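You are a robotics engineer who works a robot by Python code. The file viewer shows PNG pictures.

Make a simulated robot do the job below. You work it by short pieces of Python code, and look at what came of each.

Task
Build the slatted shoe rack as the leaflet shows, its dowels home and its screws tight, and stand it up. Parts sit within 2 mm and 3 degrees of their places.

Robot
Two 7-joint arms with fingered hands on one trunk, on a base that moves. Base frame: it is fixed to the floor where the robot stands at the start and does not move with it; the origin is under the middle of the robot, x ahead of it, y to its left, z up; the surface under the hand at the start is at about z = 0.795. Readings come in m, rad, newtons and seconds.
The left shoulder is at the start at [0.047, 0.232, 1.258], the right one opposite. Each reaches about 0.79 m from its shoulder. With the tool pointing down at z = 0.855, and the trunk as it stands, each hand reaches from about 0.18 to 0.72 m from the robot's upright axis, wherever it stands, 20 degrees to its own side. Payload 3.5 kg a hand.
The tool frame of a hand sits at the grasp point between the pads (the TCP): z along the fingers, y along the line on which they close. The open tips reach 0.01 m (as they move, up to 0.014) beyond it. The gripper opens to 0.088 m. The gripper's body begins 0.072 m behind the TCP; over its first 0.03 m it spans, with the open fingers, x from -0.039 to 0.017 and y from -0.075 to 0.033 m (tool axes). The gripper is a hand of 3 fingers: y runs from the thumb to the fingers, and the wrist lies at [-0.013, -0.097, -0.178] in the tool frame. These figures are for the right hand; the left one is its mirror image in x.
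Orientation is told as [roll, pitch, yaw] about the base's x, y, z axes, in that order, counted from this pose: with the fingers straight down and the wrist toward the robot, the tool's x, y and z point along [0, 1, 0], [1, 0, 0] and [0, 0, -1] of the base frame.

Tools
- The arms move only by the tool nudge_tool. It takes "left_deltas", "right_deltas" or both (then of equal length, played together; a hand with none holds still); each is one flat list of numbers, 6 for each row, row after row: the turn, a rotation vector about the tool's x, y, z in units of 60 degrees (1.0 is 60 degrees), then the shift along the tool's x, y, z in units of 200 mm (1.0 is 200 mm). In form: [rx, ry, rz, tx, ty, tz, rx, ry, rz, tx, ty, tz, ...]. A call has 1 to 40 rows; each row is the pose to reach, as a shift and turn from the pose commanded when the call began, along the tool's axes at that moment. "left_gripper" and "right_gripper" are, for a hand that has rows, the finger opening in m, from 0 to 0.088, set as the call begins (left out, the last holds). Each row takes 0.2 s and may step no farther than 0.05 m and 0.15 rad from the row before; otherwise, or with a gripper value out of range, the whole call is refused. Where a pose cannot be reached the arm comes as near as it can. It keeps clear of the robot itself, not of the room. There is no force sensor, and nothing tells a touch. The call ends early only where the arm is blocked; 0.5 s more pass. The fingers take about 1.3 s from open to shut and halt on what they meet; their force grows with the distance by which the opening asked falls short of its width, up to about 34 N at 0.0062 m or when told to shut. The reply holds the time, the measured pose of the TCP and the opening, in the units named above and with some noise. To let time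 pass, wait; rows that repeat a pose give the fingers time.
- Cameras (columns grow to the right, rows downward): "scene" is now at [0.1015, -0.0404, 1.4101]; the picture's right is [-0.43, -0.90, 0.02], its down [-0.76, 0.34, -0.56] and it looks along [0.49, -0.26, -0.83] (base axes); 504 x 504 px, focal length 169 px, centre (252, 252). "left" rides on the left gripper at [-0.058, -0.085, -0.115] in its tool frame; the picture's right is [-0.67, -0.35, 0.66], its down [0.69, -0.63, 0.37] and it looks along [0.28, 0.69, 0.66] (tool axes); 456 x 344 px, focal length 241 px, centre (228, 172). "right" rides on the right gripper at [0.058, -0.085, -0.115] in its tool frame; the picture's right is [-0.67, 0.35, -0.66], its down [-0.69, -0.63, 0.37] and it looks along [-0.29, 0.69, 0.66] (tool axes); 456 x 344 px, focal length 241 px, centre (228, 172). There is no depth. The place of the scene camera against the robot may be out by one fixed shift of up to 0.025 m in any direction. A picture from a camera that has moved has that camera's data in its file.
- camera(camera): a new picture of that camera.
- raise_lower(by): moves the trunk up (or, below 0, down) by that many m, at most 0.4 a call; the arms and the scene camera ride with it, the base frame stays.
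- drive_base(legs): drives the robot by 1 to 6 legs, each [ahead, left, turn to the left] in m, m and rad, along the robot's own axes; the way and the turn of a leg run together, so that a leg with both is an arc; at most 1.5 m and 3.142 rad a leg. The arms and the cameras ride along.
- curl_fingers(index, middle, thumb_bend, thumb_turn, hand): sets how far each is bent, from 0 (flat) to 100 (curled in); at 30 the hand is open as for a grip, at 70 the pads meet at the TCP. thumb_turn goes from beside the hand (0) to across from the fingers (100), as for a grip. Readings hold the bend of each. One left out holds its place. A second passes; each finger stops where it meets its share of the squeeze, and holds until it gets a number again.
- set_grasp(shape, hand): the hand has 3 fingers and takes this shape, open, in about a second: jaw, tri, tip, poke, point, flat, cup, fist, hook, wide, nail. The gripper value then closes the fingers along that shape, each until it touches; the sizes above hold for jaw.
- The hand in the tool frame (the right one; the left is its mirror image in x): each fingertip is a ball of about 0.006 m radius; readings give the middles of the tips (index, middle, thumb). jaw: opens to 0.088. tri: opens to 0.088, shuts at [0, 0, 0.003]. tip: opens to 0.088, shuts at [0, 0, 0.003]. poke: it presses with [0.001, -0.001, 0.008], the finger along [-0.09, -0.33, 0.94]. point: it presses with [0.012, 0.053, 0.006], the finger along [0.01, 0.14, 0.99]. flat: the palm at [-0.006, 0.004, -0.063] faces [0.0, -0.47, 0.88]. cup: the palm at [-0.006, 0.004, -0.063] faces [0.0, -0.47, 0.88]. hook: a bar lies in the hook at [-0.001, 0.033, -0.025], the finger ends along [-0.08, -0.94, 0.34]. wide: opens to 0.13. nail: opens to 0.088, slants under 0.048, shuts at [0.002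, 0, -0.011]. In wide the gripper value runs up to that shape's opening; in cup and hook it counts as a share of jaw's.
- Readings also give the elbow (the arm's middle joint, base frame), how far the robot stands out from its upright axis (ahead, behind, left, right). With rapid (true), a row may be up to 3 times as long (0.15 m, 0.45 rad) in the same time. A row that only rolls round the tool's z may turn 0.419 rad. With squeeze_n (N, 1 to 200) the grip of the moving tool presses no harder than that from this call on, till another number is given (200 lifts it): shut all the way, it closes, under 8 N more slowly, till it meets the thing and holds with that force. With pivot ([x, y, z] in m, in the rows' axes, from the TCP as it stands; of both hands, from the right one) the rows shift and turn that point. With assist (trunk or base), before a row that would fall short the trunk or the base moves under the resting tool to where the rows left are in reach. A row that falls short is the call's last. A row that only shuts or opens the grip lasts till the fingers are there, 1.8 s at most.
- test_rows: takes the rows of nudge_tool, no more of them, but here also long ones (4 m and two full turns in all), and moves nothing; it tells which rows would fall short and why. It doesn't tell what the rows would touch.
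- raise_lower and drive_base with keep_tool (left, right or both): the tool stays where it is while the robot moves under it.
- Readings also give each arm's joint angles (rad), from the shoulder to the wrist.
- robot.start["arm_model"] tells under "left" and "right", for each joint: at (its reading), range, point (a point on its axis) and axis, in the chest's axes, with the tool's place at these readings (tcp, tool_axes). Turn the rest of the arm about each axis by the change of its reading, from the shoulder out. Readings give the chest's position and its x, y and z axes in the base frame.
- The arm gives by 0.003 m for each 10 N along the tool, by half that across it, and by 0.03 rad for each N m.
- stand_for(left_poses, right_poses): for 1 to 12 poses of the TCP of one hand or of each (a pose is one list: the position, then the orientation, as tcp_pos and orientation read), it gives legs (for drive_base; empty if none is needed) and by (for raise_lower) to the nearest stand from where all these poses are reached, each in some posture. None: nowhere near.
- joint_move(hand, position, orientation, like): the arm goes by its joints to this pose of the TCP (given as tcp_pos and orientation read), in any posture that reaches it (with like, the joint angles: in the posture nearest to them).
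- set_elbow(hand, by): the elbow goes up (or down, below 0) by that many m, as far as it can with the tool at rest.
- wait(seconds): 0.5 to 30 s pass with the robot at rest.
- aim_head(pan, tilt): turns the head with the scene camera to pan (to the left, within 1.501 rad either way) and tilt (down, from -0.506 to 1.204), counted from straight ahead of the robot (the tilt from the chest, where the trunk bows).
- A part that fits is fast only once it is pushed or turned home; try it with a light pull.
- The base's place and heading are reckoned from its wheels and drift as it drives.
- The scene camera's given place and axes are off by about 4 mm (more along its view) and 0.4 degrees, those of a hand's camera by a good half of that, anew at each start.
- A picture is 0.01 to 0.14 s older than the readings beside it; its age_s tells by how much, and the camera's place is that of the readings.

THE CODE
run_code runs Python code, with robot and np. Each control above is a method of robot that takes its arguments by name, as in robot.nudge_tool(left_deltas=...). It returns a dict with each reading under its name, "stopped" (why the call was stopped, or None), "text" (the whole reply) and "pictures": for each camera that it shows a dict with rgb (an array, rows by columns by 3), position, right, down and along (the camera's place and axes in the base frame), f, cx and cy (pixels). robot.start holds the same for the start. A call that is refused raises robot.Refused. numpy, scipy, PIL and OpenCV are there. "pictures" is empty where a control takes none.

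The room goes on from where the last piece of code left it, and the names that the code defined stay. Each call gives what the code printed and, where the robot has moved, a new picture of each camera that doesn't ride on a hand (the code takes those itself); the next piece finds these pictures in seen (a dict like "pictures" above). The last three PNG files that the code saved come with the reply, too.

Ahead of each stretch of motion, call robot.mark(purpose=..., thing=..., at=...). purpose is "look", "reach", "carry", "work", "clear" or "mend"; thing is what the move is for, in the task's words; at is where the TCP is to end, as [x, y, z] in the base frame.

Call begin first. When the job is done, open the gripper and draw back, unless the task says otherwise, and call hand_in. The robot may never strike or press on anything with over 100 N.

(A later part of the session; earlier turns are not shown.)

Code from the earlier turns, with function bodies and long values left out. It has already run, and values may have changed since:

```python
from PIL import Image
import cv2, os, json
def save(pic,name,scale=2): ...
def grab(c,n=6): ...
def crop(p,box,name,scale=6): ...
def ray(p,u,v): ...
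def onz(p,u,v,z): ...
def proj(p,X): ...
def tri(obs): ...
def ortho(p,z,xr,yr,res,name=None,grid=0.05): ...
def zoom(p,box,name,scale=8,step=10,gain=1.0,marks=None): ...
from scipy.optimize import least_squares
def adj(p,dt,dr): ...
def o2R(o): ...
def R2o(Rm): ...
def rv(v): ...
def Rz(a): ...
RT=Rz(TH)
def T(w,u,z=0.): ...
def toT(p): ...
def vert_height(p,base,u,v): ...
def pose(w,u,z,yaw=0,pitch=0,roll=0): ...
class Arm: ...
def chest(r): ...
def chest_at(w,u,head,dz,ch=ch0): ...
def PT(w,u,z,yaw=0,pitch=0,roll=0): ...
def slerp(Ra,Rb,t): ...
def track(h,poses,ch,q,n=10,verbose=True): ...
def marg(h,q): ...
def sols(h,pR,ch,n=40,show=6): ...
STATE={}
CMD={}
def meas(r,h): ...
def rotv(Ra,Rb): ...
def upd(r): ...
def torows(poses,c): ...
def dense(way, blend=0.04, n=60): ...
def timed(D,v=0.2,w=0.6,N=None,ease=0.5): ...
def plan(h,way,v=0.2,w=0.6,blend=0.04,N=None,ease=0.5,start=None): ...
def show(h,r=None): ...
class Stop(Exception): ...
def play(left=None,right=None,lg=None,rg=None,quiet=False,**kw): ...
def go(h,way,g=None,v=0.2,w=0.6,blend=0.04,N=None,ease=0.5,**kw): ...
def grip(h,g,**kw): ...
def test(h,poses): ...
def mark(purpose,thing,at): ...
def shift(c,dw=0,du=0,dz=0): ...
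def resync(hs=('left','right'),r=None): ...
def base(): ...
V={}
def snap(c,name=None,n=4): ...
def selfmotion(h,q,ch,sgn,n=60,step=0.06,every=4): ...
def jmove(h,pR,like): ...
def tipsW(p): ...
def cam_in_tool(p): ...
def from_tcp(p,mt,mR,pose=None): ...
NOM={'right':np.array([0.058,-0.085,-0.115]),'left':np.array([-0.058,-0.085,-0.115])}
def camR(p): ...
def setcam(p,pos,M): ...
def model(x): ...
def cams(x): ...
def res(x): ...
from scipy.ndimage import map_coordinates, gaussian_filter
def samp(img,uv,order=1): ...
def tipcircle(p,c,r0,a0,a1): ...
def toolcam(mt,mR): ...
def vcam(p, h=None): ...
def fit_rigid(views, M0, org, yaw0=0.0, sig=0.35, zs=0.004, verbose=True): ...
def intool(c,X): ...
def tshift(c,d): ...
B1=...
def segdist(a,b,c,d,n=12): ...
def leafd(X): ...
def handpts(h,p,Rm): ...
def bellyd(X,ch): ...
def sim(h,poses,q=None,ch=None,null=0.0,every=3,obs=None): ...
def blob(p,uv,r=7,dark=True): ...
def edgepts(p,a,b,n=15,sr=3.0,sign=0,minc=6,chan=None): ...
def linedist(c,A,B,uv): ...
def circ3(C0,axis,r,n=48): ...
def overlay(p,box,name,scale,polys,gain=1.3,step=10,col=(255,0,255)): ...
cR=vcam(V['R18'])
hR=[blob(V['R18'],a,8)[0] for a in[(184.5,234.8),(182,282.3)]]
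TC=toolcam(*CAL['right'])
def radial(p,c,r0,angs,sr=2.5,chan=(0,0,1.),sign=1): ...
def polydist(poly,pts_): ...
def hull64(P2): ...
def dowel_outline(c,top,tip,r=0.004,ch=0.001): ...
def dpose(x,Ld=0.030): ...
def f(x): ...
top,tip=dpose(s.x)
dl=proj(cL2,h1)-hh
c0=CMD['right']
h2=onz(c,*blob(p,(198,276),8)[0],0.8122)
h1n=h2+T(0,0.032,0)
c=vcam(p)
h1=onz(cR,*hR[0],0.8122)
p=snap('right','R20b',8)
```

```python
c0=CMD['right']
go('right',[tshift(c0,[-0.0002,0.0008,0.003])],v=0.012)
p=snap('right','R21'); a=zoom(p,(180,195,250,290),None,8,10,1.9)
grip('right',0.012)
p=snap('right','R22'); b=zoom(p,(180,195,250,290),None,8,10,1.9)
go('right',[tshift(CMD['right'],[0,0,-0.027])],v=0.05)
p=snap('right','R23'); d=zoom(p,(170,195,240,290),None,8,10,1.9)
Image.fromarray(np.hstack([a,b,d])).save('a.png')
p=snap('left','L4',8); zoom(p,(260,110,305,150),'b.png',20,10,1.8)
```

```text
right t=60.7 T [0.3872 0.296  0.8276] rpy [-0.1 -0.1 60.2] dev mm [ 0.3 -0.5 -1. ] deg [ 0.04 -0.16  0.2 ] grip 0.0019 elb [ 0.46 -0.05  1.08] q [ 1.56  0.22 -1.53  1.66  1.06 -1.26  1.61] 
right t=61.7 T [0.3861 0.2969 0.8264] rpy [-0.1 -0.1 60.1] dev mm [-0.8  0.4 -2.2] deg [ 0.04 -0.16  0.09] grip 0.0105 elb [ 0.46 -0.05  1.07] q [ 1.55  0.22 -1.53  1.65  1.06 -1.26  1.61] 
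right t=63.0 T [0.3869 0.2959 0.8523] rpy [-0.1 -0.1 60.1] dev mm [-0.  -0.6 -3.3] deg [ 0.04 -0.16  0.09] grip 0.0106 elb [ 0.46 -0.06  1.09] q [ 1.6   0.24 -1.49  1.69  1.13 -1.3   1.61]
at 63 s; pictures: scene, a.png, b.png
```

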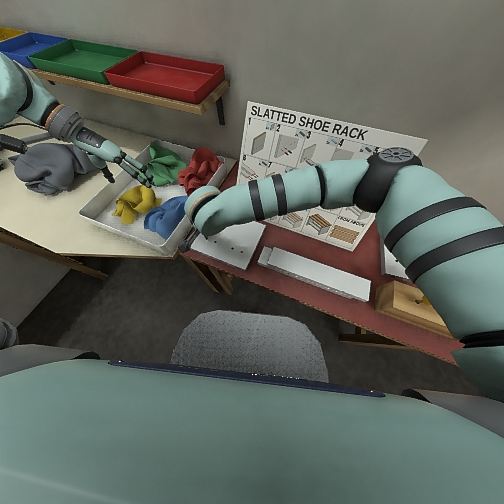

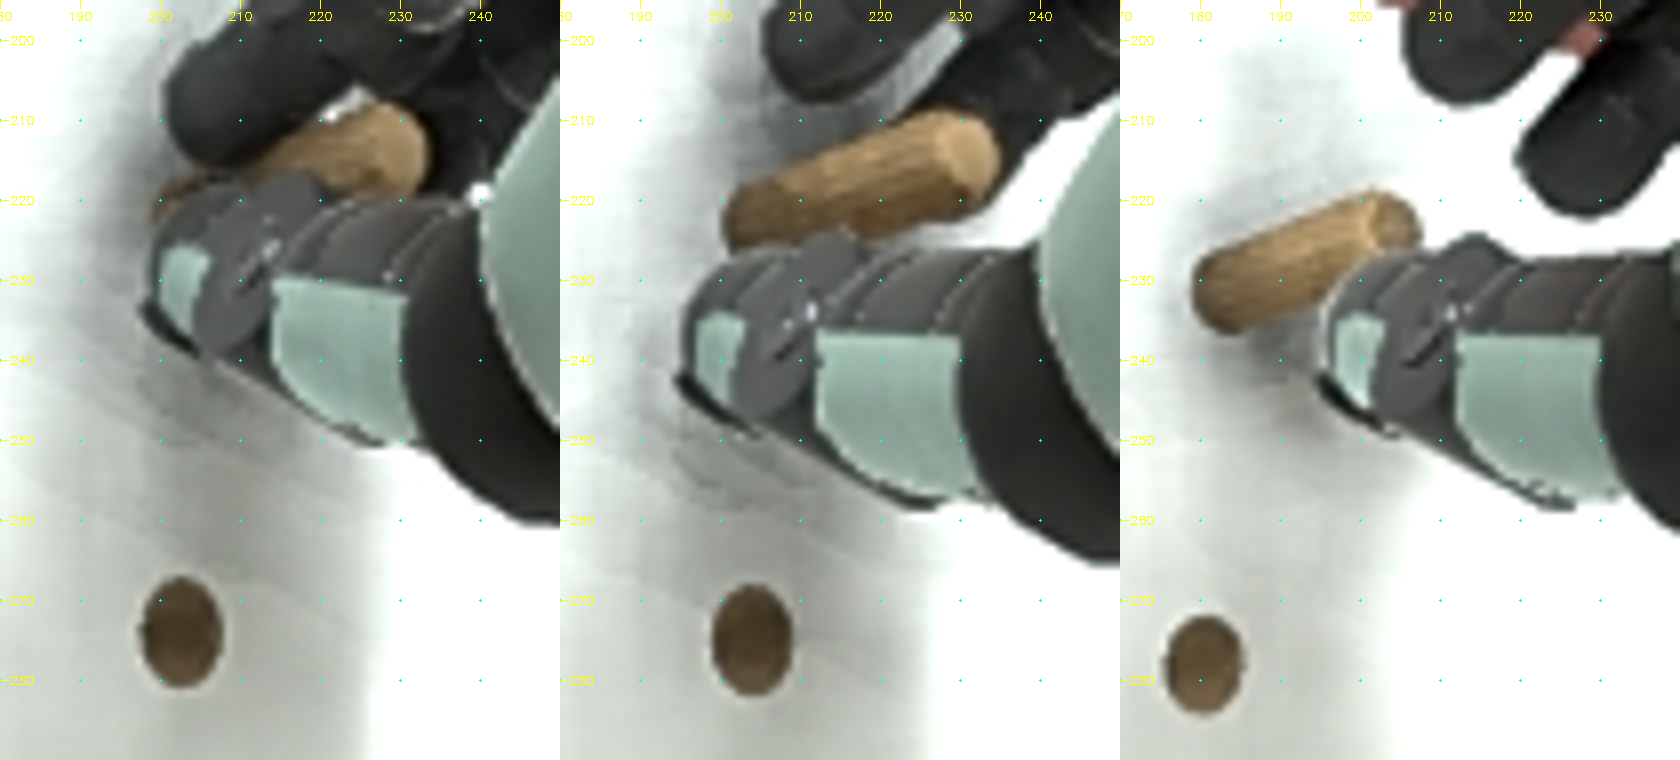

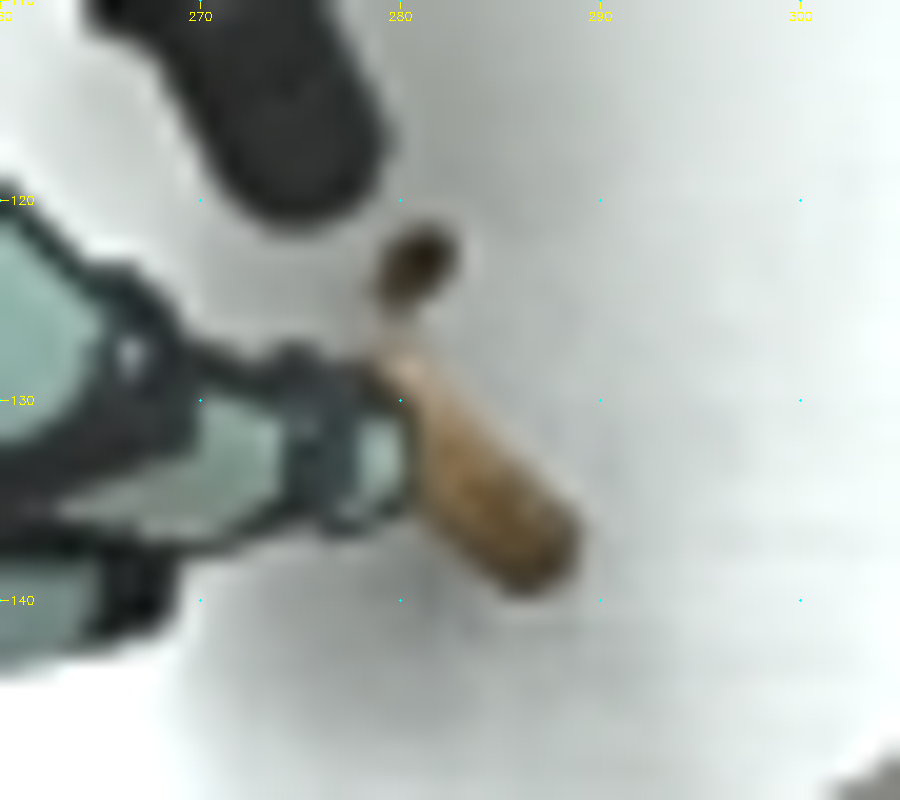

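```python
PW,PD,PT_=0.190,0.170,0.016
# panel model: origin at hole-row centre on the inner face; a = toward top edge, b = along row (left), c = out of inner face
HB=0.0487
PH=np.array([[0,b,0] for b in(0.062,0.030,-0.030,-0.062)])
PC={'nl':np.array([-HB,PW/2,0]),'nr':np.array([-HB,-PW/2,0]),'fl':np.array([PD-HB,PW/2,0]),'fr':np.array([PD-HB,-PW/2,0])}
def locate(p,c,holes,segs,org,Rp,free_yaw=True,verbose=False,sr=4,hr=8):
    # finds the panel's place (origin, yaw) in the frame of camera c; holes: indices; segs: (A,B) model points
    x=np.r_[org,0.]
    for it in range(2):
        W=lambda X,x: x[:3]+X@(Rz(x[3])@Rp).T
        Hs=[(PH[i],blob(p,proj(c,W(PH[i],x)),hr)[0]) for i in holes]
        Es=[(A,B,edgepts(p,proj(c,W(A,x)),proj(c,W(B,x)),14,sr if it==0 else 1.5)) for A,B in segs]
        def f(x): return np.concatenate([(proj(c,W(X,x))-uv)/0.1 for X,uv in Hs]+[linedist(c,W(A,x),W(B,x),e)/0.5 for A,B,e in Es if len(e)]+[[x[3]/(0.05 if free_yaw else 1e-5)],(x[:3]-org)/0.01])
        s=least_squares(f,x,loss='soft_l1',x_scale=[1e-3,1e-3,1e-3,1e-2]); x=s.x
    if verbose: print(s.fun.round(1))
    return x[:3],Rz(x[3])@Rp
segsA=[(PC['nl']+[0,-0.004,0],PC['nl']+[0,-0.10,0]),(PC['nl']+[0.004,0,0],PC['nl']+[0.04,0,0]),(PC['fl']+[0,-0.095,0],PC['fl']+[0,-0.14,0])]
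org=T(0.3866,0.2335,0.8122)
for n in('R18','R19','R20','R21','R22','R23'):
    p=V[n]; c=vcam(p); o,Rp=locate(p,c,[1],segsA,org,RT)
    true=c['tool'][0]-(o-org)
    print(n,'vision tcp',toT(true).round(4),'-cmd',(toT(true-p['cmd'][0])*1e3).round(1),'-read',(toT(true-p['tcp'][0])*1e3).round(1),'-camgiven',(toT(true-(p['position']-c['tool'][1]@NOM['right']))*1e3).round(1),'yaw %.2f'%np.degrees(rotv(RT,Rp)[2]))
h1=o+Rp@PH[0]; tp=vert_height(c,h1,204.2,223.2); print('hole',intool(c,h1).round(4),'top',intool(c,tp).round(4),proj(c,h1+[0,0,tp[2]-h1[2]]))
```

```text
R18 vision tcp [0.3869 0.298  0.8504] -cmd [ 0.9  0.  -2.6] -read [ 0.3  0.3 -0.5] -camgiven [3.4 0.9 1.1] yaw 0.13
R19 vision tcp [0.387  0.2958 0.838 ] -cmd [ 1.1 -0.1 -2.6] -read [ 1.3 -0.1 -1.7] -camgiven [ 4.8 -1.   0.4] yaw 0.18
R20 vision tcp [0.3867 0.2944 0.8299] -cmd [ 0.3 -1.5 -1.7] -read [-0.4 -1.  -1.7] -camgiven [3.3 0.5 0.6] yaw -0.22
R21 vision tcp [0.387  0.2947 0.8269] -cmd [ 0.1 -1.9 -1.7] -read [-0.2 -1.3 -0.7] -camgiven [ 3.5 -0.4 -0.4] yaw -0.19
R22 vision tcp [0.3867 0.2953 0.8258] -cmd [-0.2 -1.2 -2.8] -read [ 0.7 -1.6 -0.6] -camgiven [ 2.2 -0.2  0.7] yaw -0.23
R23 vision tcp [0.3874 0.2952 0.8522] -cmd [ 0.5 -1.3 -3.4] -read [ 0.5 -0.7 -0.1] -camgiven [ 1.4 -0.9  0.5] yaw -0.30
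hole [ 0.0006 -0.0001  0.04  ] top [0.0007 0.0001 0.0134] [204.28750324 223.45102182]
at 63 s; pictures: none, as the robot has not moved
```

```python
c0=CMD['right']
go('right',[tshift(c0,[0.0007-0.0068,0.0001-0.0048,0.002])],g=0.001,v=0.02,N=4,squeeze_n=200); print(STATE['right_fingertips'])
c1=CMD['right']; ims=[]
p=snap('right','R24'); ims.append(zoom(p,(165,190,235,280),None,6,10,1.7))
for d in(0.009,0.015):
    go('right',[tshift(c1,[0,0,d])],v=0.015); print(STATE['right_fingertips'])
    p=snap('right','R25_%d'%(d*1e3)); ims.append(zoom(p,(165,190,235,280),None,6,10,1.7))
Image.fromarray(np.hstack(ims)).save('a.png')
```

```text
right t=64.3 T [0.3889 0.2893 0.851 ] rpy [-0.1 -0.1 60.1] dev mm [-0.9 -0.1 -2.6] deg [ 0.07 -0.11  0.09] grip 0.0 elb [ 0.46 -0.06  1.09] q [ 1.59  0.26 -1.5   1.72  1.12 -1.3   1.61] 
[[0.007, 0.0012, 0.002], [-0.0083, 0.0012, 0.0011], [-0.0002, 0.004, 0.0005]]
right t=67.5 T [0.39   0.2898 0.8468] rpy [ 0.1 -0.5 60.2] dev mm [0.2 0.4 2.2] deg [ 0.43 -0.18  0.2 ] grip 0.0 elb [ 0.46 -0.06  1.09] q [ 1.58  0.26 -1.5   1.7   1.1  -1.29  1.61] 
[[0.007, 0.0012, 0.002], [-0.0083, 0.0012, 0.0011], [0.0012, 0.0063, -0.0015]]
right t=70.2 T [0.39   0.2911 0.8431] rpy [ 0.2 -0.6 60.2] dev mm [0.2 1.6 4.5] deg [ 0.58 -0.14  0.2 ] grip 0.0 elb [ 0.46 -0.06  1.08] q [ 1.57  0.26 -1.5   1.7   1.09 -1.28  1.61] 
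[[0.0068, 0.0007, 0.0028], [-0.0083, 0.0012, 0.0011], [0.0012, 0.0063, -0.0015]]
at 72 s; pictures: scene, a.png
```

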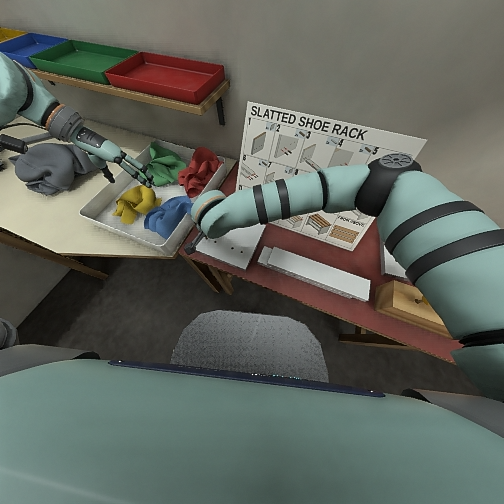

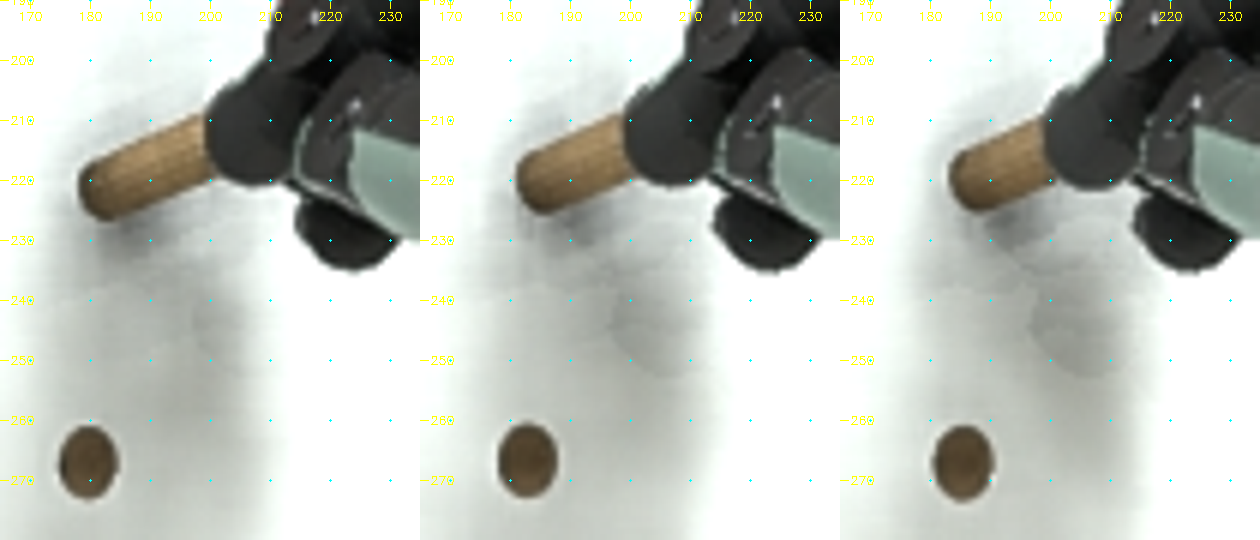

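```python
ims=[]
for d in(0.020,0.024):
    go('right',[tshift(c1,[0,0.001,d])],v=0.015); print(STATE['right_fingertips'])
    p=snap('right','R25_%d'%(d*1e3)); ims.append(zoom(p,(165,190,235,280),None,6,10,1.7))
Image.fromarray(np.hstack(ims)).save('a.png')
for n in('R24','R25_9','R25_15','R25_20','R25_24'):
    p=V[n]; c=vcam(p); o,Rp=locate(p,c,[1],segsA,org,RT); h1=o+Rp@PH[0]
    print(n,'hole in tool',intool(c,h1).round(4),'tip bottom above panel %.4f'%(intool(c,h1)[2]-p['tips'][0][2]-0.0055))
```

```text
right t=74.0 T [0.3908 0.2912 0.8313] rpy [-0.1 -0.1 60.3] dev mm [ 0.5  0.9 -2.3] deg [ 0.07 -0.11  0.26] grip 0.0 elb [ 0.46 -0.06  1.08] q [ 1.55  0.24 -1.52  1.68  1.07 -1.27  1.6 ] 
[[0.0061, 0.0023, 0.0032], [-0.0077, -0.0039, -0.001], [0.0006, 0.0071, -0.0011]]
right t=76.8 T [0.3918 0.2894 0.8274] rpy [-0.1 -0.1 60. ] dev mm [ 1.5 -0.9 -2.2] deg [ 0.04 -0.16  0.03] grip 0.0 elb [ 0.46 -0.06  1.07] q [ 1.54  0.24 -1.52  1.68  1.06 -1.26  1.6 ] 
[[0.005, -0.0038, 0.0001], [-0.0086, -0.0076, -0.0042], [-0.0003, 0.016, -0.006]]
R24 hole in tool [0.0059 0.0047 0.0384] tip bottom above panel 0.0309
R25_9 hole in tool [0.0062 0.0041 0.0333] tip bottom above panel 0.0258
R25_15 hole in tool [0.0059 0.0037 0.0301] tip bottom above panel 0.0218
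R25_20 hole in tool [0.0018 0.014  0.0119] tip bottom above panel 0.0032
R25_24 hole in tool [0.0083 0.0153 0.0154] tip bottom above panel 0.0098
at 79 s; pictures: scene, a.png
```

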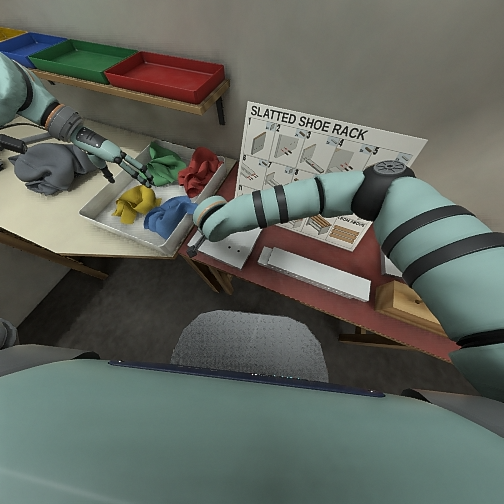

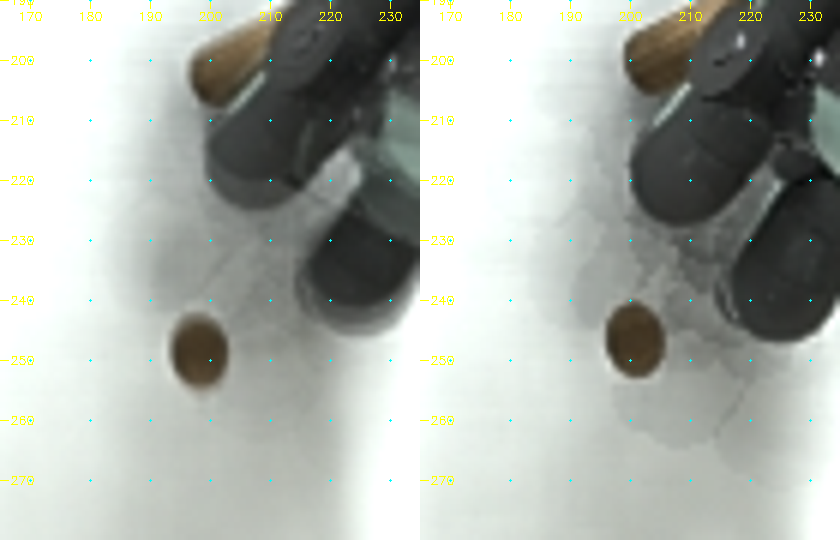

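```python
mark('mend','first dowel',CMD['right'][0]+[0,0,0.035])
go('right',[tshift(CMD['right'],[0.002,0.004,-0.02]),tshift(CMD['right'],[0.008,0.014,-0.035])],v=0.06,blend=0.008)
r=upd(robot.set_grasp(shape='poke',hand='right')); show('right'); print(STATE['right_fingertips'],STATE['right_bend'])
p=snap('right','R26'); zoom(p,(60,100,320,344),'a.png',5,20,1.3)
p=snap('left','L5'); zoom(p,(200,40,350,200),'b.png',6,20,1.3)
```

```text
right t=80.6 T [0.3904 0.3059 0.8628] rpy [ 0.  -0.1 60. ] dev mm [ 0.  -0.5 -1.8] deg [ 0.1  -0.06  0.03] grip 0.0 elb [ 0.46 -0.05  1.1 ] q [ 1.63  0.22 -1.48  1.65  1.16 -1.28  1.58] 
right t=82.4 T [0.3903 0.3058 0.8626] rpy [ 0.  -0.1 60. ] dev mm [-0.1 -0.7 -2. ] deg [ 0.1  -0.06  0.03] grip 0.0 elb [ 0.46 -0.05  1.1 ] q [ 1.62  0.22 -1.48  1.65  1.16 -1.28  1.58] 
[[0.0021, 0.0023, 0.0031], [-0.0075, -0.0025, -0.0378], [0.0081, 0.0001, -0.0326]] [71.0, 91.0, 100.0, 94.0]
at 82 s; pictures: scene, a.png, b.png
```

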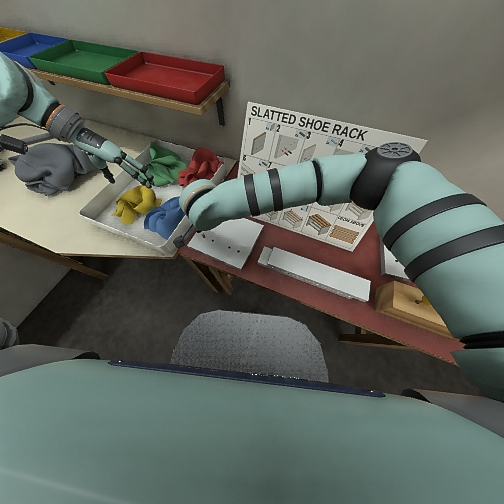

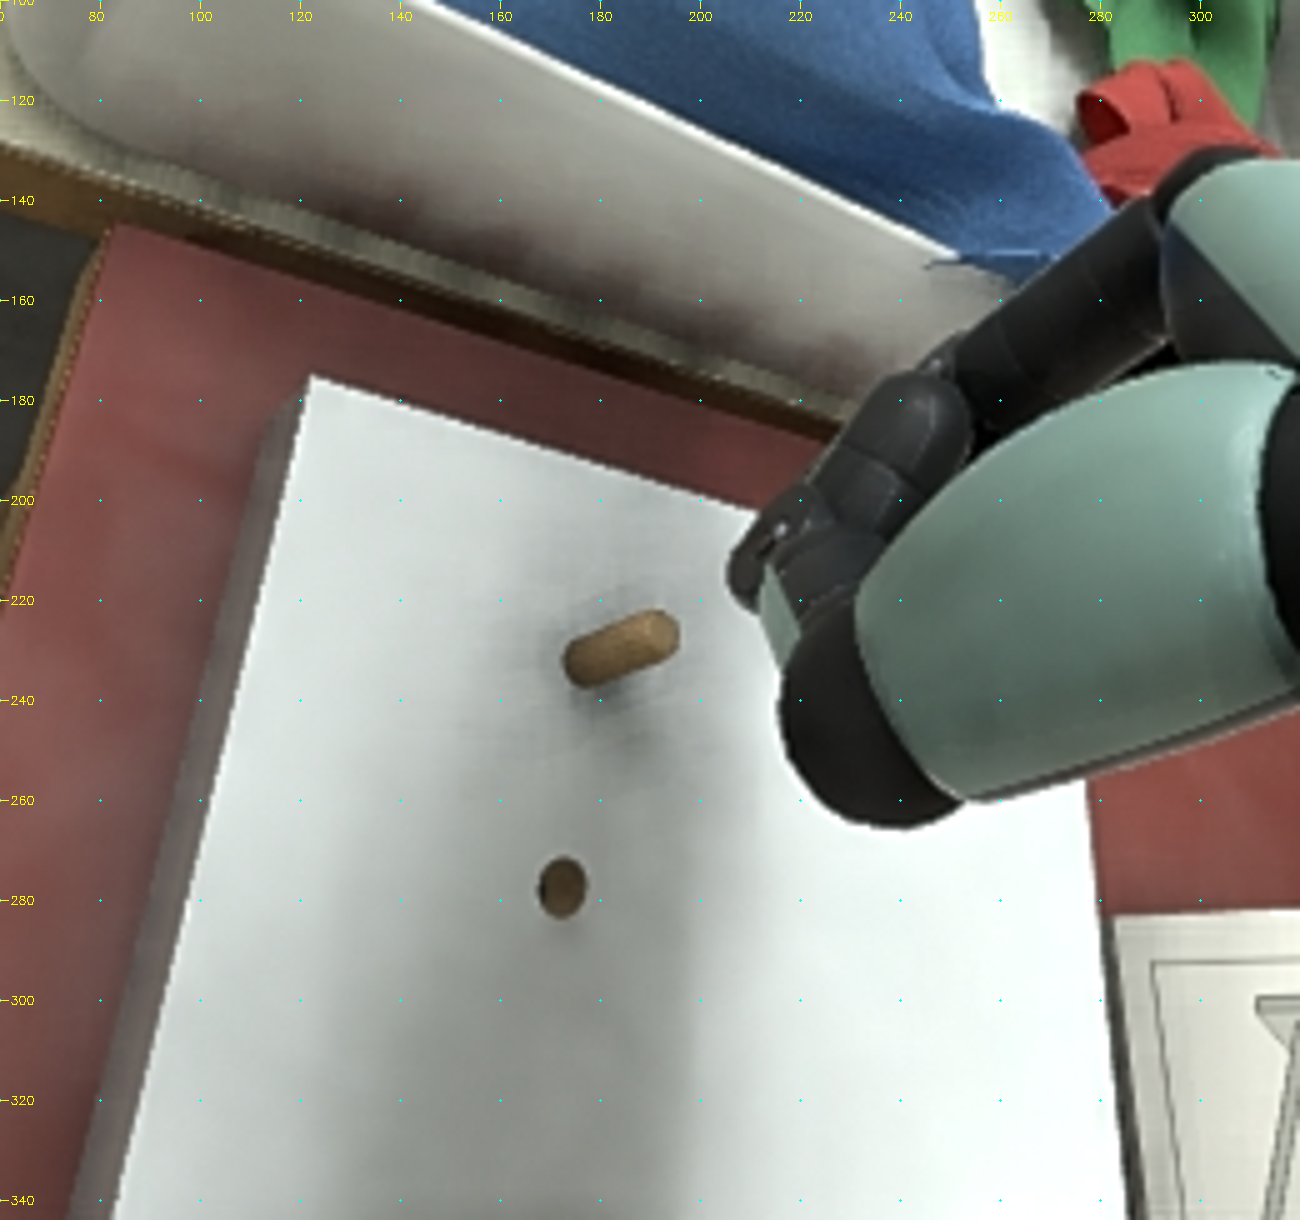

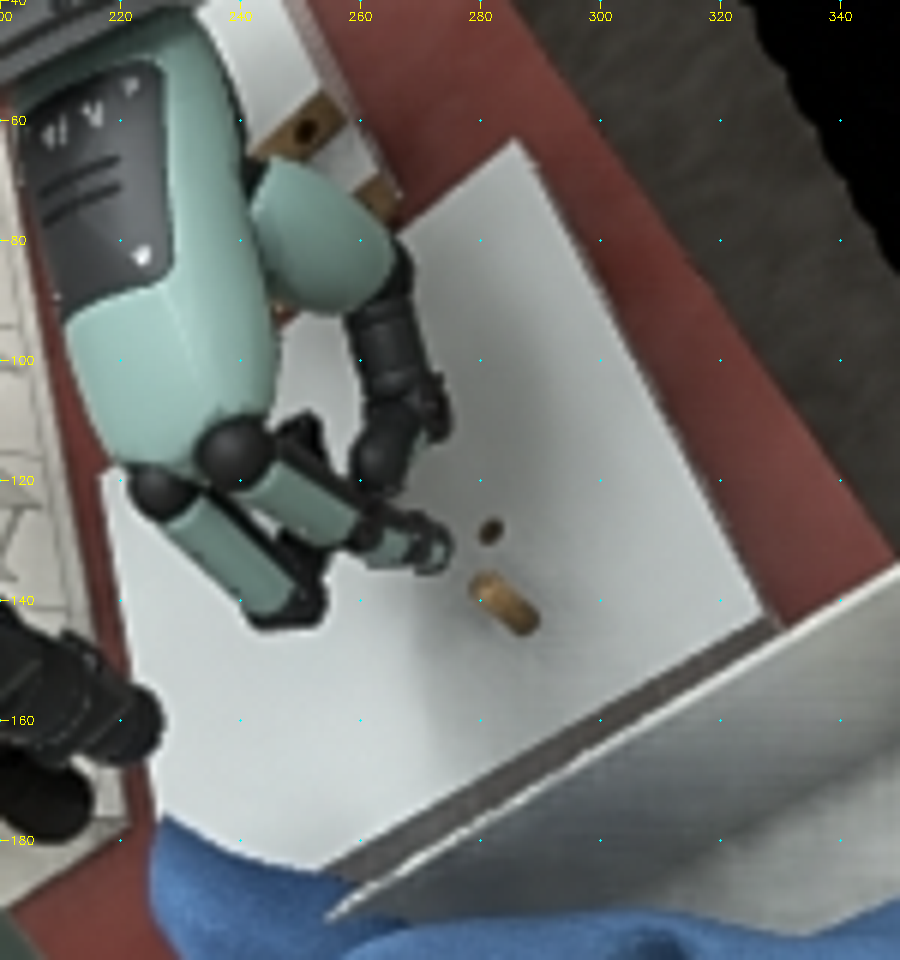

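```python
def outline_pts(p,poly,skip=None,sr=2.0,chan=(0,0,1.),step=1.0):
    g=p['rgb']@np.array(chan); cen=poly.mean(0); out=[]
    L_=np.r_[0,np.cumsum(np.linalg.norm(np.diff(np.vstack([poly,poly[:1]]),axis=0),axis=1))]; Pp=np.vstack([poly,poly[:1]])
    at=lambda s:np.array([np.interp(s%L_[-1],L_,Pp[:,j]) for j in(0,1)])
    for s in np.arange(0,L_[-1],step):
        a=at(s); t=at(s+0.4)-at(s-0.4); n=np.array([t[1],-t[0]])/np.linalg.norm(t)
        if n@(a-cen)<0: n=-n
        rs=np.arange(-sr-1,sr+1.01,0.1); v=samp(g,a+rs[:,None]*n); d=np.gradient(gaussian_filter(v,4))*10; i=10+np.argmax(d[10:-10])
        if d[i]>12 and v[min(i+12,len(v)-1)]>70 and 10<i<len(d)-11 and (skip is None or not skip(a)): out.append(a+rs[i]*n)
    return np.array(out)
def standing_outline(c,b,hgt,tilt=(0,0),r=0.0039):
    ax=np.array([tilt[0],tilt[1],1.]); t=b+ax*hgt
    return hull64(proj(c,np.vstack([circ3(b,[0,0,1],r),circ3(t-ax*0.001,ax,r),circ3(t,ax,r-0.001)])))
def dowel_height(p,c,b,h0=0.02,show_=None,skip=None):
    x=np.array([0,0,h0])
    for sr in(3,1.5):
        E=outline_pts(p,standing_outline(c,b+[x[0],x[1],0],x[2]),sr=sr,skip=skip)
        s=least_squares(lambda x:np.r_[polydist(standing_outline(c,b+[x[0],x[1],0],x[2]),E)/0.3,x[:2]/0.001],x,loss='soft_l1',x_scale=1e-3); x=s.x
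    if show_:
        u,v=proj(c,b).astype(int); overlay(p,(u-25,v-25,u+40,v+20),show_,12,[standing_outline(c,b+[x[0],x[1],0],x[2])]+list(E))
    return b+[x[0],x[1],0],x[2],np.std(s.fun)
p=V['R26']; c=vcam(p)
g2=onz(c,172.5,277.5,0.8122); g1=onz(c,177.3,231.7,0.8122); yaw=np.arctan2(*(-toT(g1-g2)[0:1]),toT(g1-g2)[1]); print(np.degrees(yaw))
Rp=RT@Rz(yaw); o,Rp=locate(p,c,[1],segsA,g2-Rp@PH[1],Rp,verbose=True); print(toT(o),np.degrees(rotv(RT,Rp)))
b,hgt,e=dowel_height(p,c,o+Rp@PH[0],0.021,'a.png'); print(hgt,e,intool(c,b+[0,0,hgt]).round(4),(b-o-Rp@PH[0]).round(4))
```

```text
-2.5642800914959163
[-1.6 -0.3  0.4  0.4  0.4  0.4  0.2  0.2  0.2  0.2  0.2 -0.  -0.  -0.
 -0.   0.   0.  -0.2 -0.2  0.  -0.2 -0.2 -0.2  0.  -0.2 -0.2 -0.2  0.
 -0.2  1.   0.6  1.   0.8  0.8  0.1 -0.1  0.   0.2]
[0.38684197 0.24494561 0.81412694] [ 0.          0.         -2.30676663]
0.020910650930268847 0.5652912555762735 [0.0012 0.0005 0.0276] [ 0.0001 -0.0001  0.    ]
at 82 s; pictures: a.png
```

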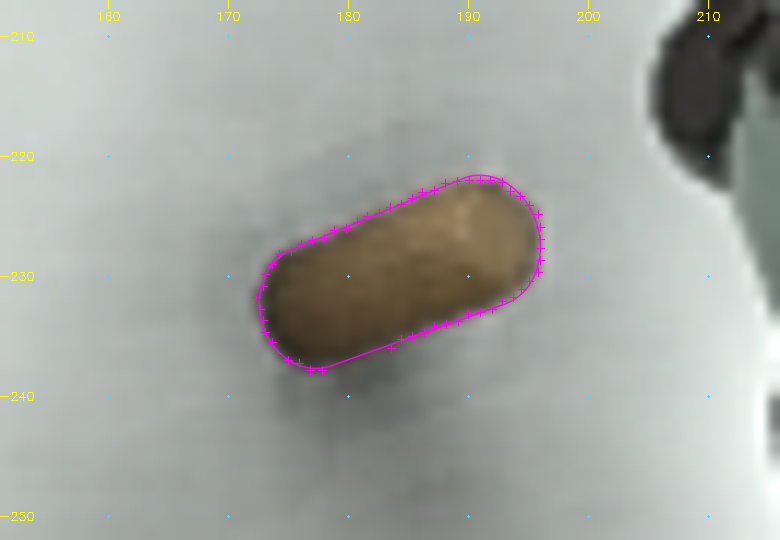

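```python
mark('work','first dowel',tshift(CMD['right'],[0,0,0.02])[0])
c1=tshift(CMD['right'],[-0.0009,-0.0012,0.0188])
pl=plan('right',[tshift(c1,[0,0,-0.003])],v=0.05)+plan('right',[tshift(c1,[0,0,0.012])],v=0.02,start=tshift(c1,[0,0,-0.003]),ease=0.2)
play(right=pl); print(STATE['right_fingertips'])
go('right',[tshift(c1,[0,0,-0.02])],v=0.06); print(STATE['right_fingertips'])
p=snap('right','R27'); c=vcam(p); o,Rp=locate(p,c,[1],segsA,o,Rp); print(toT(o),np.degrees(rotv(RT,Rp)))
b,hgt,e=dowel_height(p,c,o+Rp@PH[0],0.020,'a.png'); print(hgt,e,intool(c,b+[0,0,hgt]).round(4))
```

```text
right t=84.4 T [0.3911 0.3058 0.8404] rpy [ 0.1 -0.7 60.1] dev mm [0.5 0.9 6.6] deg [ 0.62 -0.29  0.09] grip 0.0 elb [ 0.45 -0.05  1.09] q [ 1.58  0.21 -1.51  1.62  1.09 -1.25  1.58] 
[[0.0025, 0.0004, 0.0028], [-0.0078, -0.003, -0.0391], [0.006, -0.0036, -0.0332]]
right t=85.6 T [0.39   0.3031 0.8646] rpy [ 0.1 -0.1 60.1] dev mm [-0.6 -1.9 -1.2] deg [0.08 0.02 0.09] grip 0.0 elb [ 0.46 -0.05  1.1 ] q [ 1.62  0.23 -1.48  1.66  1.16 -1.3   1.58] 
[[0.0015, 0.001, 0.0034], [-0.0078, -0.003, -0.0391], [0.006, -0.0036, -0.0332]]
[0.38677557 0.24373243 0.81415916] [ 0.          0.         -2.30595608]
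0.01876742575201768 0.49070911963920033 [0.0019 0.0019 0.0317]
at 86 s; pictures: scene, a.png
```

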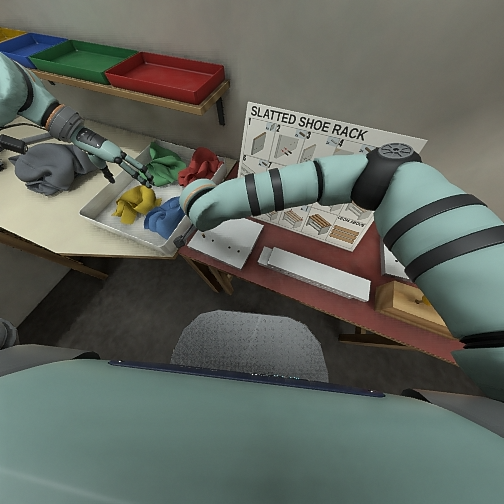

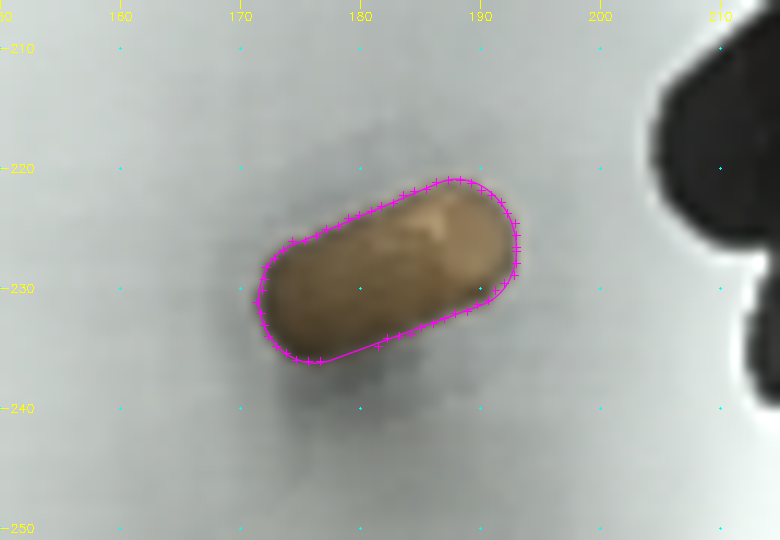

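```python
def poke_at(h,top_tool,over,back=0.02,bias=0.0006):
    t=np.array(STATE[h+'_fingertips'][0]); c1=tshift(CMD[h],top_tool-t-[0,-bias,0.0057]); a=tshift(c1,[0,0,-0.003])
    pl=plan(h,[a],v=0.06)+plan(h,[tshift(c1,[0,0,over])],v=0.025,start=a,ease=0.2)
    z0=(meas(STATE,h)[0]-CMD[h][0])[2]
    play(**{h:pl}); print('force ~%.0f N'%(((meas(STATE,h)[0]-CMD[h][0])[2]-z0)/0.0003),STATE[h+'_fingertips'][0])
    if back: go(h,[tshift(c1,[0,0,-back])],v=0.08)
poke_at('right',intool(c,b+[0,0,hgt]),0.016)
p=snap('right','R28'); c=vcam(p); o,Rp=locate(p,c,[1],segsA,o,Rp); print(toT(o),np.degrees(rotv(RT,Rp)))
b,hgt,e=dowel_height(p,c,o+Rp@PH[0],0.018,'a.png'); print(hgt,e,intool(c,b+[0,0,hgt]).round(4))
```

```text
right t=87.9 T [0.3921 0.3078 0.8357] rpy [ 0.1 -0.7 60.1] dev mm [1.2 1.4 8.5] deg [ 0.65 -0.24  0.14] grip 0.0 elb [ 0.45 -0.04  1.08] q [ 1.56  0.2  -1.5   1.6   1.08 -1.24  1.56] 
force ~32 N [0.0023, -0.0002, 0.002]
right t=89.4 T [0.3901 0.3056 0.8601] rpy [ 0.  -0.1 60.1] dev mm [-0.9 -0.8 -3.1] deg [ 0.1  -0.06  0.09] grip 0.0 elb [ 0.46 -0.05  1.1 ] q [ 1.62  0.22 -1.48  1.65  1.16 -1.28  1.58] 
[0.38635877 0.24425833 0.81202457] [ 0.          0.         -2.25737456]
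0.017424104822715863 0.4652429746010319 [ 0.0014 -0.0002  0.0306]
at 89 s; pictures: scene, a.png
```

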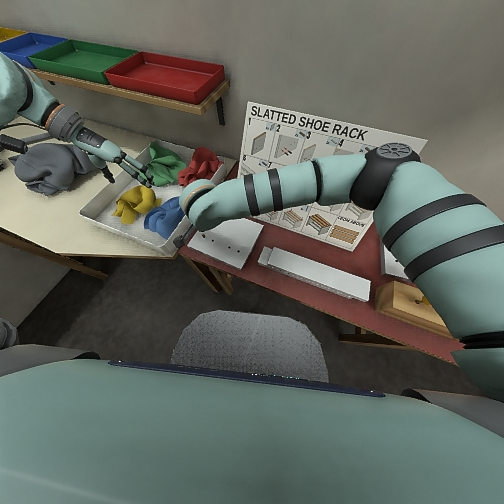

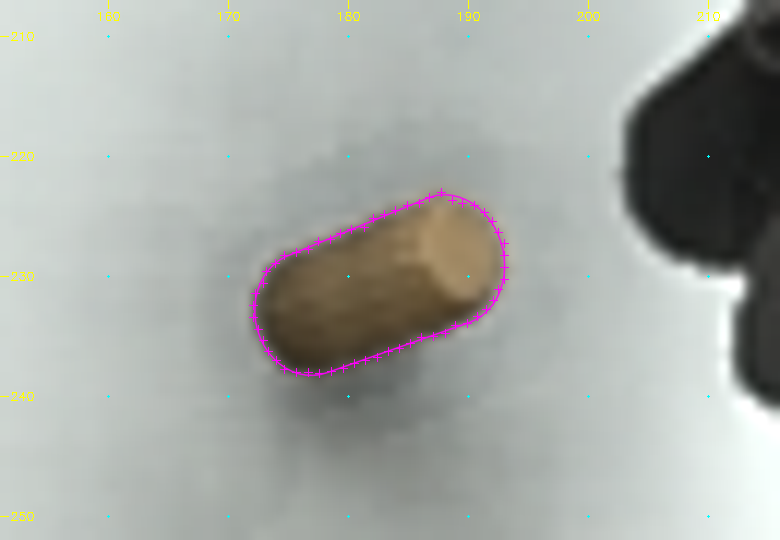

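```python
poke_at('right',intool(c,b+[0,0,hgt]),0.019,bias=0.001)
p=snap('right','R29'); c=vcam(p); o,Rp=locate(p,c,[1],segsA,o,Rp); print(toT(o),np.degrees(rotv(RT,Rp)))
b,hgt,e=dowel_height(p,c,o+Rp@PH[0],0.017,'a.png'); print(hgt,e,intool(c,b+[0,0,hgt]).round(4))
```

```text
right t=91.9 T [0.3932 0.3104 0.834 ] rpy [ 0.1 -0.6 60.1] dev mm [ 0.7  2.  12.6] deg [ 0.57 -0.26  0.14] grip 0.0 elb [ 0.45 -0.05  1.08] q [ 1.57  0.19 -1.51  1.58  1.08 -1.23  1.55] 
force ~52 N [0.0026, -0.004, 0.0002]
right t=93.4 T [0.3928 0.3077 0.8591] rpy [-0.1 -0.2 60.1] dev mm [ 0.3 -0.8 -1.3] deg [ 0.12 -0.14  0.14] grip 0.0 elb [ 0.46 -0.05  1.1 ] q [ 1.61  0.22 -1.48  1.64  1.15 -1.28  1.57] 
[0.38679256 0.24421916 0.81365799] [ 0.          0.         -1.84619784]
0.017221259741726596 0.6544213450105981 [ 0.0027 -0.0034  0.0282]
at 93 s; pictures: scene, a.png
```

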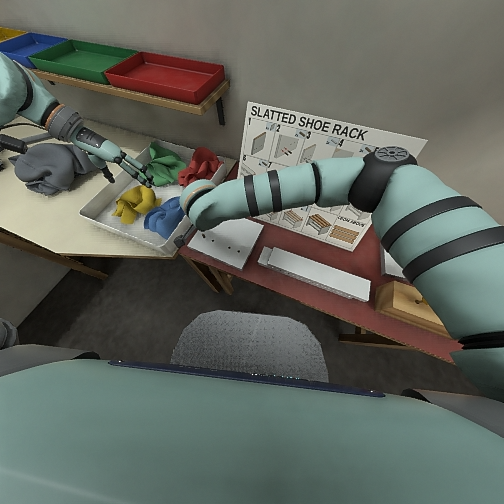

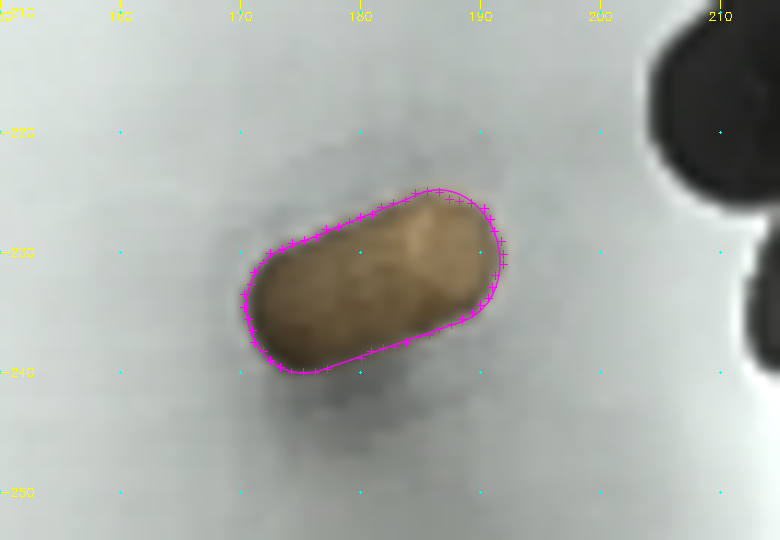

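```python
LIB3=r'''
def chanpic(p,w,b=0):
    q=dict(p); g=p['rgb']@np.array(w,float)+b; q['rgb']=np.repeat(g[...,None],3,2); return q
def satpic(p):
    q=dict(p); a=p['rgb']+4; g=200*(a[...,0]-a[...,2])/(a[...,0]+a[...,2]); q['rgb']=np.repeat(g[...,None],3,2); return q
def handmask(p,h='right'):
    # rough picture region of the hand: teal or near-black pixels joined to the picture's side
    a=p['rgb']; teal=(a[...,1]>a[...,0]*1.06)&(a[...,1]>25); mx=a.max(2); dark=(mx<62)&(mx-a.min(2)<11)
    m=cv2.morphologyEx((teal|dark).astype(np.uint8),cv2.MORPH_CLOSE,np.ones((5,5),np.uint8))
    n,lab=cv2.connectedComponents(m); k=lab[215,280] if h=='right' else lab[215,176]
    return cv2.dilate((lab==k).astype(np.uint8),np.ones((5,5),np.uint8))>0
def unmasked(mask,uv,r=0):
    uv=np.asarray(uv).reshape(-1,2); ok=(uv[:,0]>r+1)&(uv[:,0]<mask.shape[1]-r-1)&(uv[:,1]>r+1)&(uv[:,1]<mask.shape[0]-r-1)
    dist=cv2.distanceTransform((~mask).astype(np.uint8),cv2.DIST_L2,3)
    ok[ok]=dist[uv[ok,1].astype(int),uv[ok,0].astype(int)]>r
    return ok
def fit_model(p,c,org,Rp,blobs,segs,mask,srs=(6,3,1.5),prior=0.006,yawprior=0.05,name=None,box=None,scale=5,extra=[],zprior=None):
    # blobs: (X,pic,radius m,sigma px); segs: (A,B,pic,sign)
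    x=np.r_[org,0.]; W=lambda X,x: x[:3]+np.asarray(X)@(Rz(x[3])@Rp).T
    for it,sr in enumerate(srs):
        Hs=[];Es=[]
        for X,pic,rad,sg in blobs:
            uv=proj(c,W(X,x)); rp=rad*c['f']/((W(X,x)-c['position'])@c['along'])
            if unmasked(mask,uv,rp)[0]:
                b,ra=blob(pic,uv,rp+2.2+(sr-1.5)*0.5)
                if np.all(np.isfinite(b)) and np.linalg.norm(b-uv)<sr+2 and 0.55*rp<ra<1.3*rp: Hs.append((X,b,sg))
        for A,B,pic,sg in segs:
            Ps=np.linspace(A,B,41); uv=proj(c,W(Ps,x)); ok=unmasked(mask,uv,3)&((W(Ps,x)-c['position'])@c['along']>0.02)
            if ok.sum()<3: continue
            i=np.where(ok)[0]; e=edgepts(pic,uv[i[0]],uv[i[-1]],24,sr,sg,minc=3)
            if len(e): e=e[unmasked(mask,e,3)]
            if len(e)>2: Es.append((Ps[i[0]],Ps[i[-1]],e))
        def f(x): return np.concatenate([(proj(c,W(X,x))-uv)/sg for X,uv,sg in Hs]+[linedist(c,W(A,x),W(B,x),e)/0.7 for A,B,e in Es]+[[x[3]/yawprior],(x[:3]-org)/np.array([prior,prior,zprior or prior])])
        s=least_squares(f,x,loss='cauchy',f_scale=1.5,x_scale=[1e-3,1e-3,1e-3,1e-2]); x=s.x
    cov=np.linalg.inv(s.jac.T@s.jac)
    print(' fit',toT(x[:3]).round(4),'yaw %.2f'%np.degrees(rotv(RT,Rz(x[3])@Rp)[2]),'sd mm',(np.sqrt(np.diag(cov))[:3]*1e3).round(2),'blobs',[np.round(proj(c,W(X,x))-uv,1).tolist() for X,uv,sg in Hs],'edges',[(len(e),round(float(np.median(linedist(c,W(A,x),W(B,x),e))),1)) for A,B,e in Es])
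    if name: overlay(p,box,name,scale,[uv for X,uv,sg in Hs]+[proj(c,W(np.array([A,B]),x)) for A,B,e in Es]+[proj(c,W(X,x)) for X in extra],gain=1.5,step=20)
    return x[:3],Rz(x[3])@Rp
BH={**{'d%d'%(i+1):np.array([0,-0.03*i,0]) for i in range(7)},'d8':np.array([0.03,0,0]),**{'s%d'%i:np.array([0.03,-0.03*i,0]) for i in range(1,7)}}
def locate_block(p,org,Rp,name=None,target=None,srs=(6,3,1.5)):
    c=vcam(p); G=chanpic(p,(0,1,0)); Sa=satpic(p)
    blobs=[(BH[k],G,0.0045 if k[0]=='d' else 0.0025,0.2) for k in GONE]+[(BH[k]+[0,0,0.007],Sa,0.004,0.5) for k in BH if k[0]=='s' and k not in GONE]
    a0,a1,b0,b1,H=-0.015,0.045,0.015,-0.195,-0.027
    segs=[([a0+.003,b0,0],[a1-.003,b0,0],G,0),([a0,b0-.004,H],[a0,b1+.004,H],G,0),([a1,b0-.004,0],[a1,b1+.004,0],Sa,0),([a0,b0-.004,0],[a0,b1+.004,0],G,0)]
    ex=[circ3(BH[target]+[0,0,0.0114],[0,0,1],0.003)] if target and target[0]=='d' else ([circ3(BH[target]+[0,0,0.007],[0,0,1],0.004)] if target else [])
    o,Rb=fit_model(p,c,org,Rp,blobs,segs,handmask(p),srs=srs,name=name,box=(130,130,300,344),scale=5,extra=ex)
    return c,o,Rb
'''
open('lib3.py','w').write(LIB3); exec(LIB3)
GONE=[]
c,o_,R_=locate_block(V['R14'],B1['d1']-[0,0,0.0114],RT,'a.png','d2'); print(intool(c,o_).round(4))
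GONE=['d1']
c,BO,BR=locate_block(V['R17'],o_,RT,'b.png','d2'); print(intool(c,BO).round(4))
```

```text
fit [ 0.7257 -0.2199  0.8252] yaw 0.10 sd mm [0.28 0.12 0.52] blobs [[0.5, 1.6]] edges [(24, 0.0), (23, 0.1), (24, -0.0), (24, -0.1)]
[-0.0038 -0.0018  0.0358]
 fit [ 0.7247 -0.2191  0.8249] yaw 0.37 sd mm [0.27 0.1  0.49] blobs [[0.0, -0.0], [-0.3, 2.4], [0.9, 0.9], [1.3, 1.3]] edges [(24, 0.1), (24, 0.1), (24, -0.1), (24, -0.1)]
[0.0014 0.0004 0.0487]
at 93 s; pictures: a.png, b.png
```

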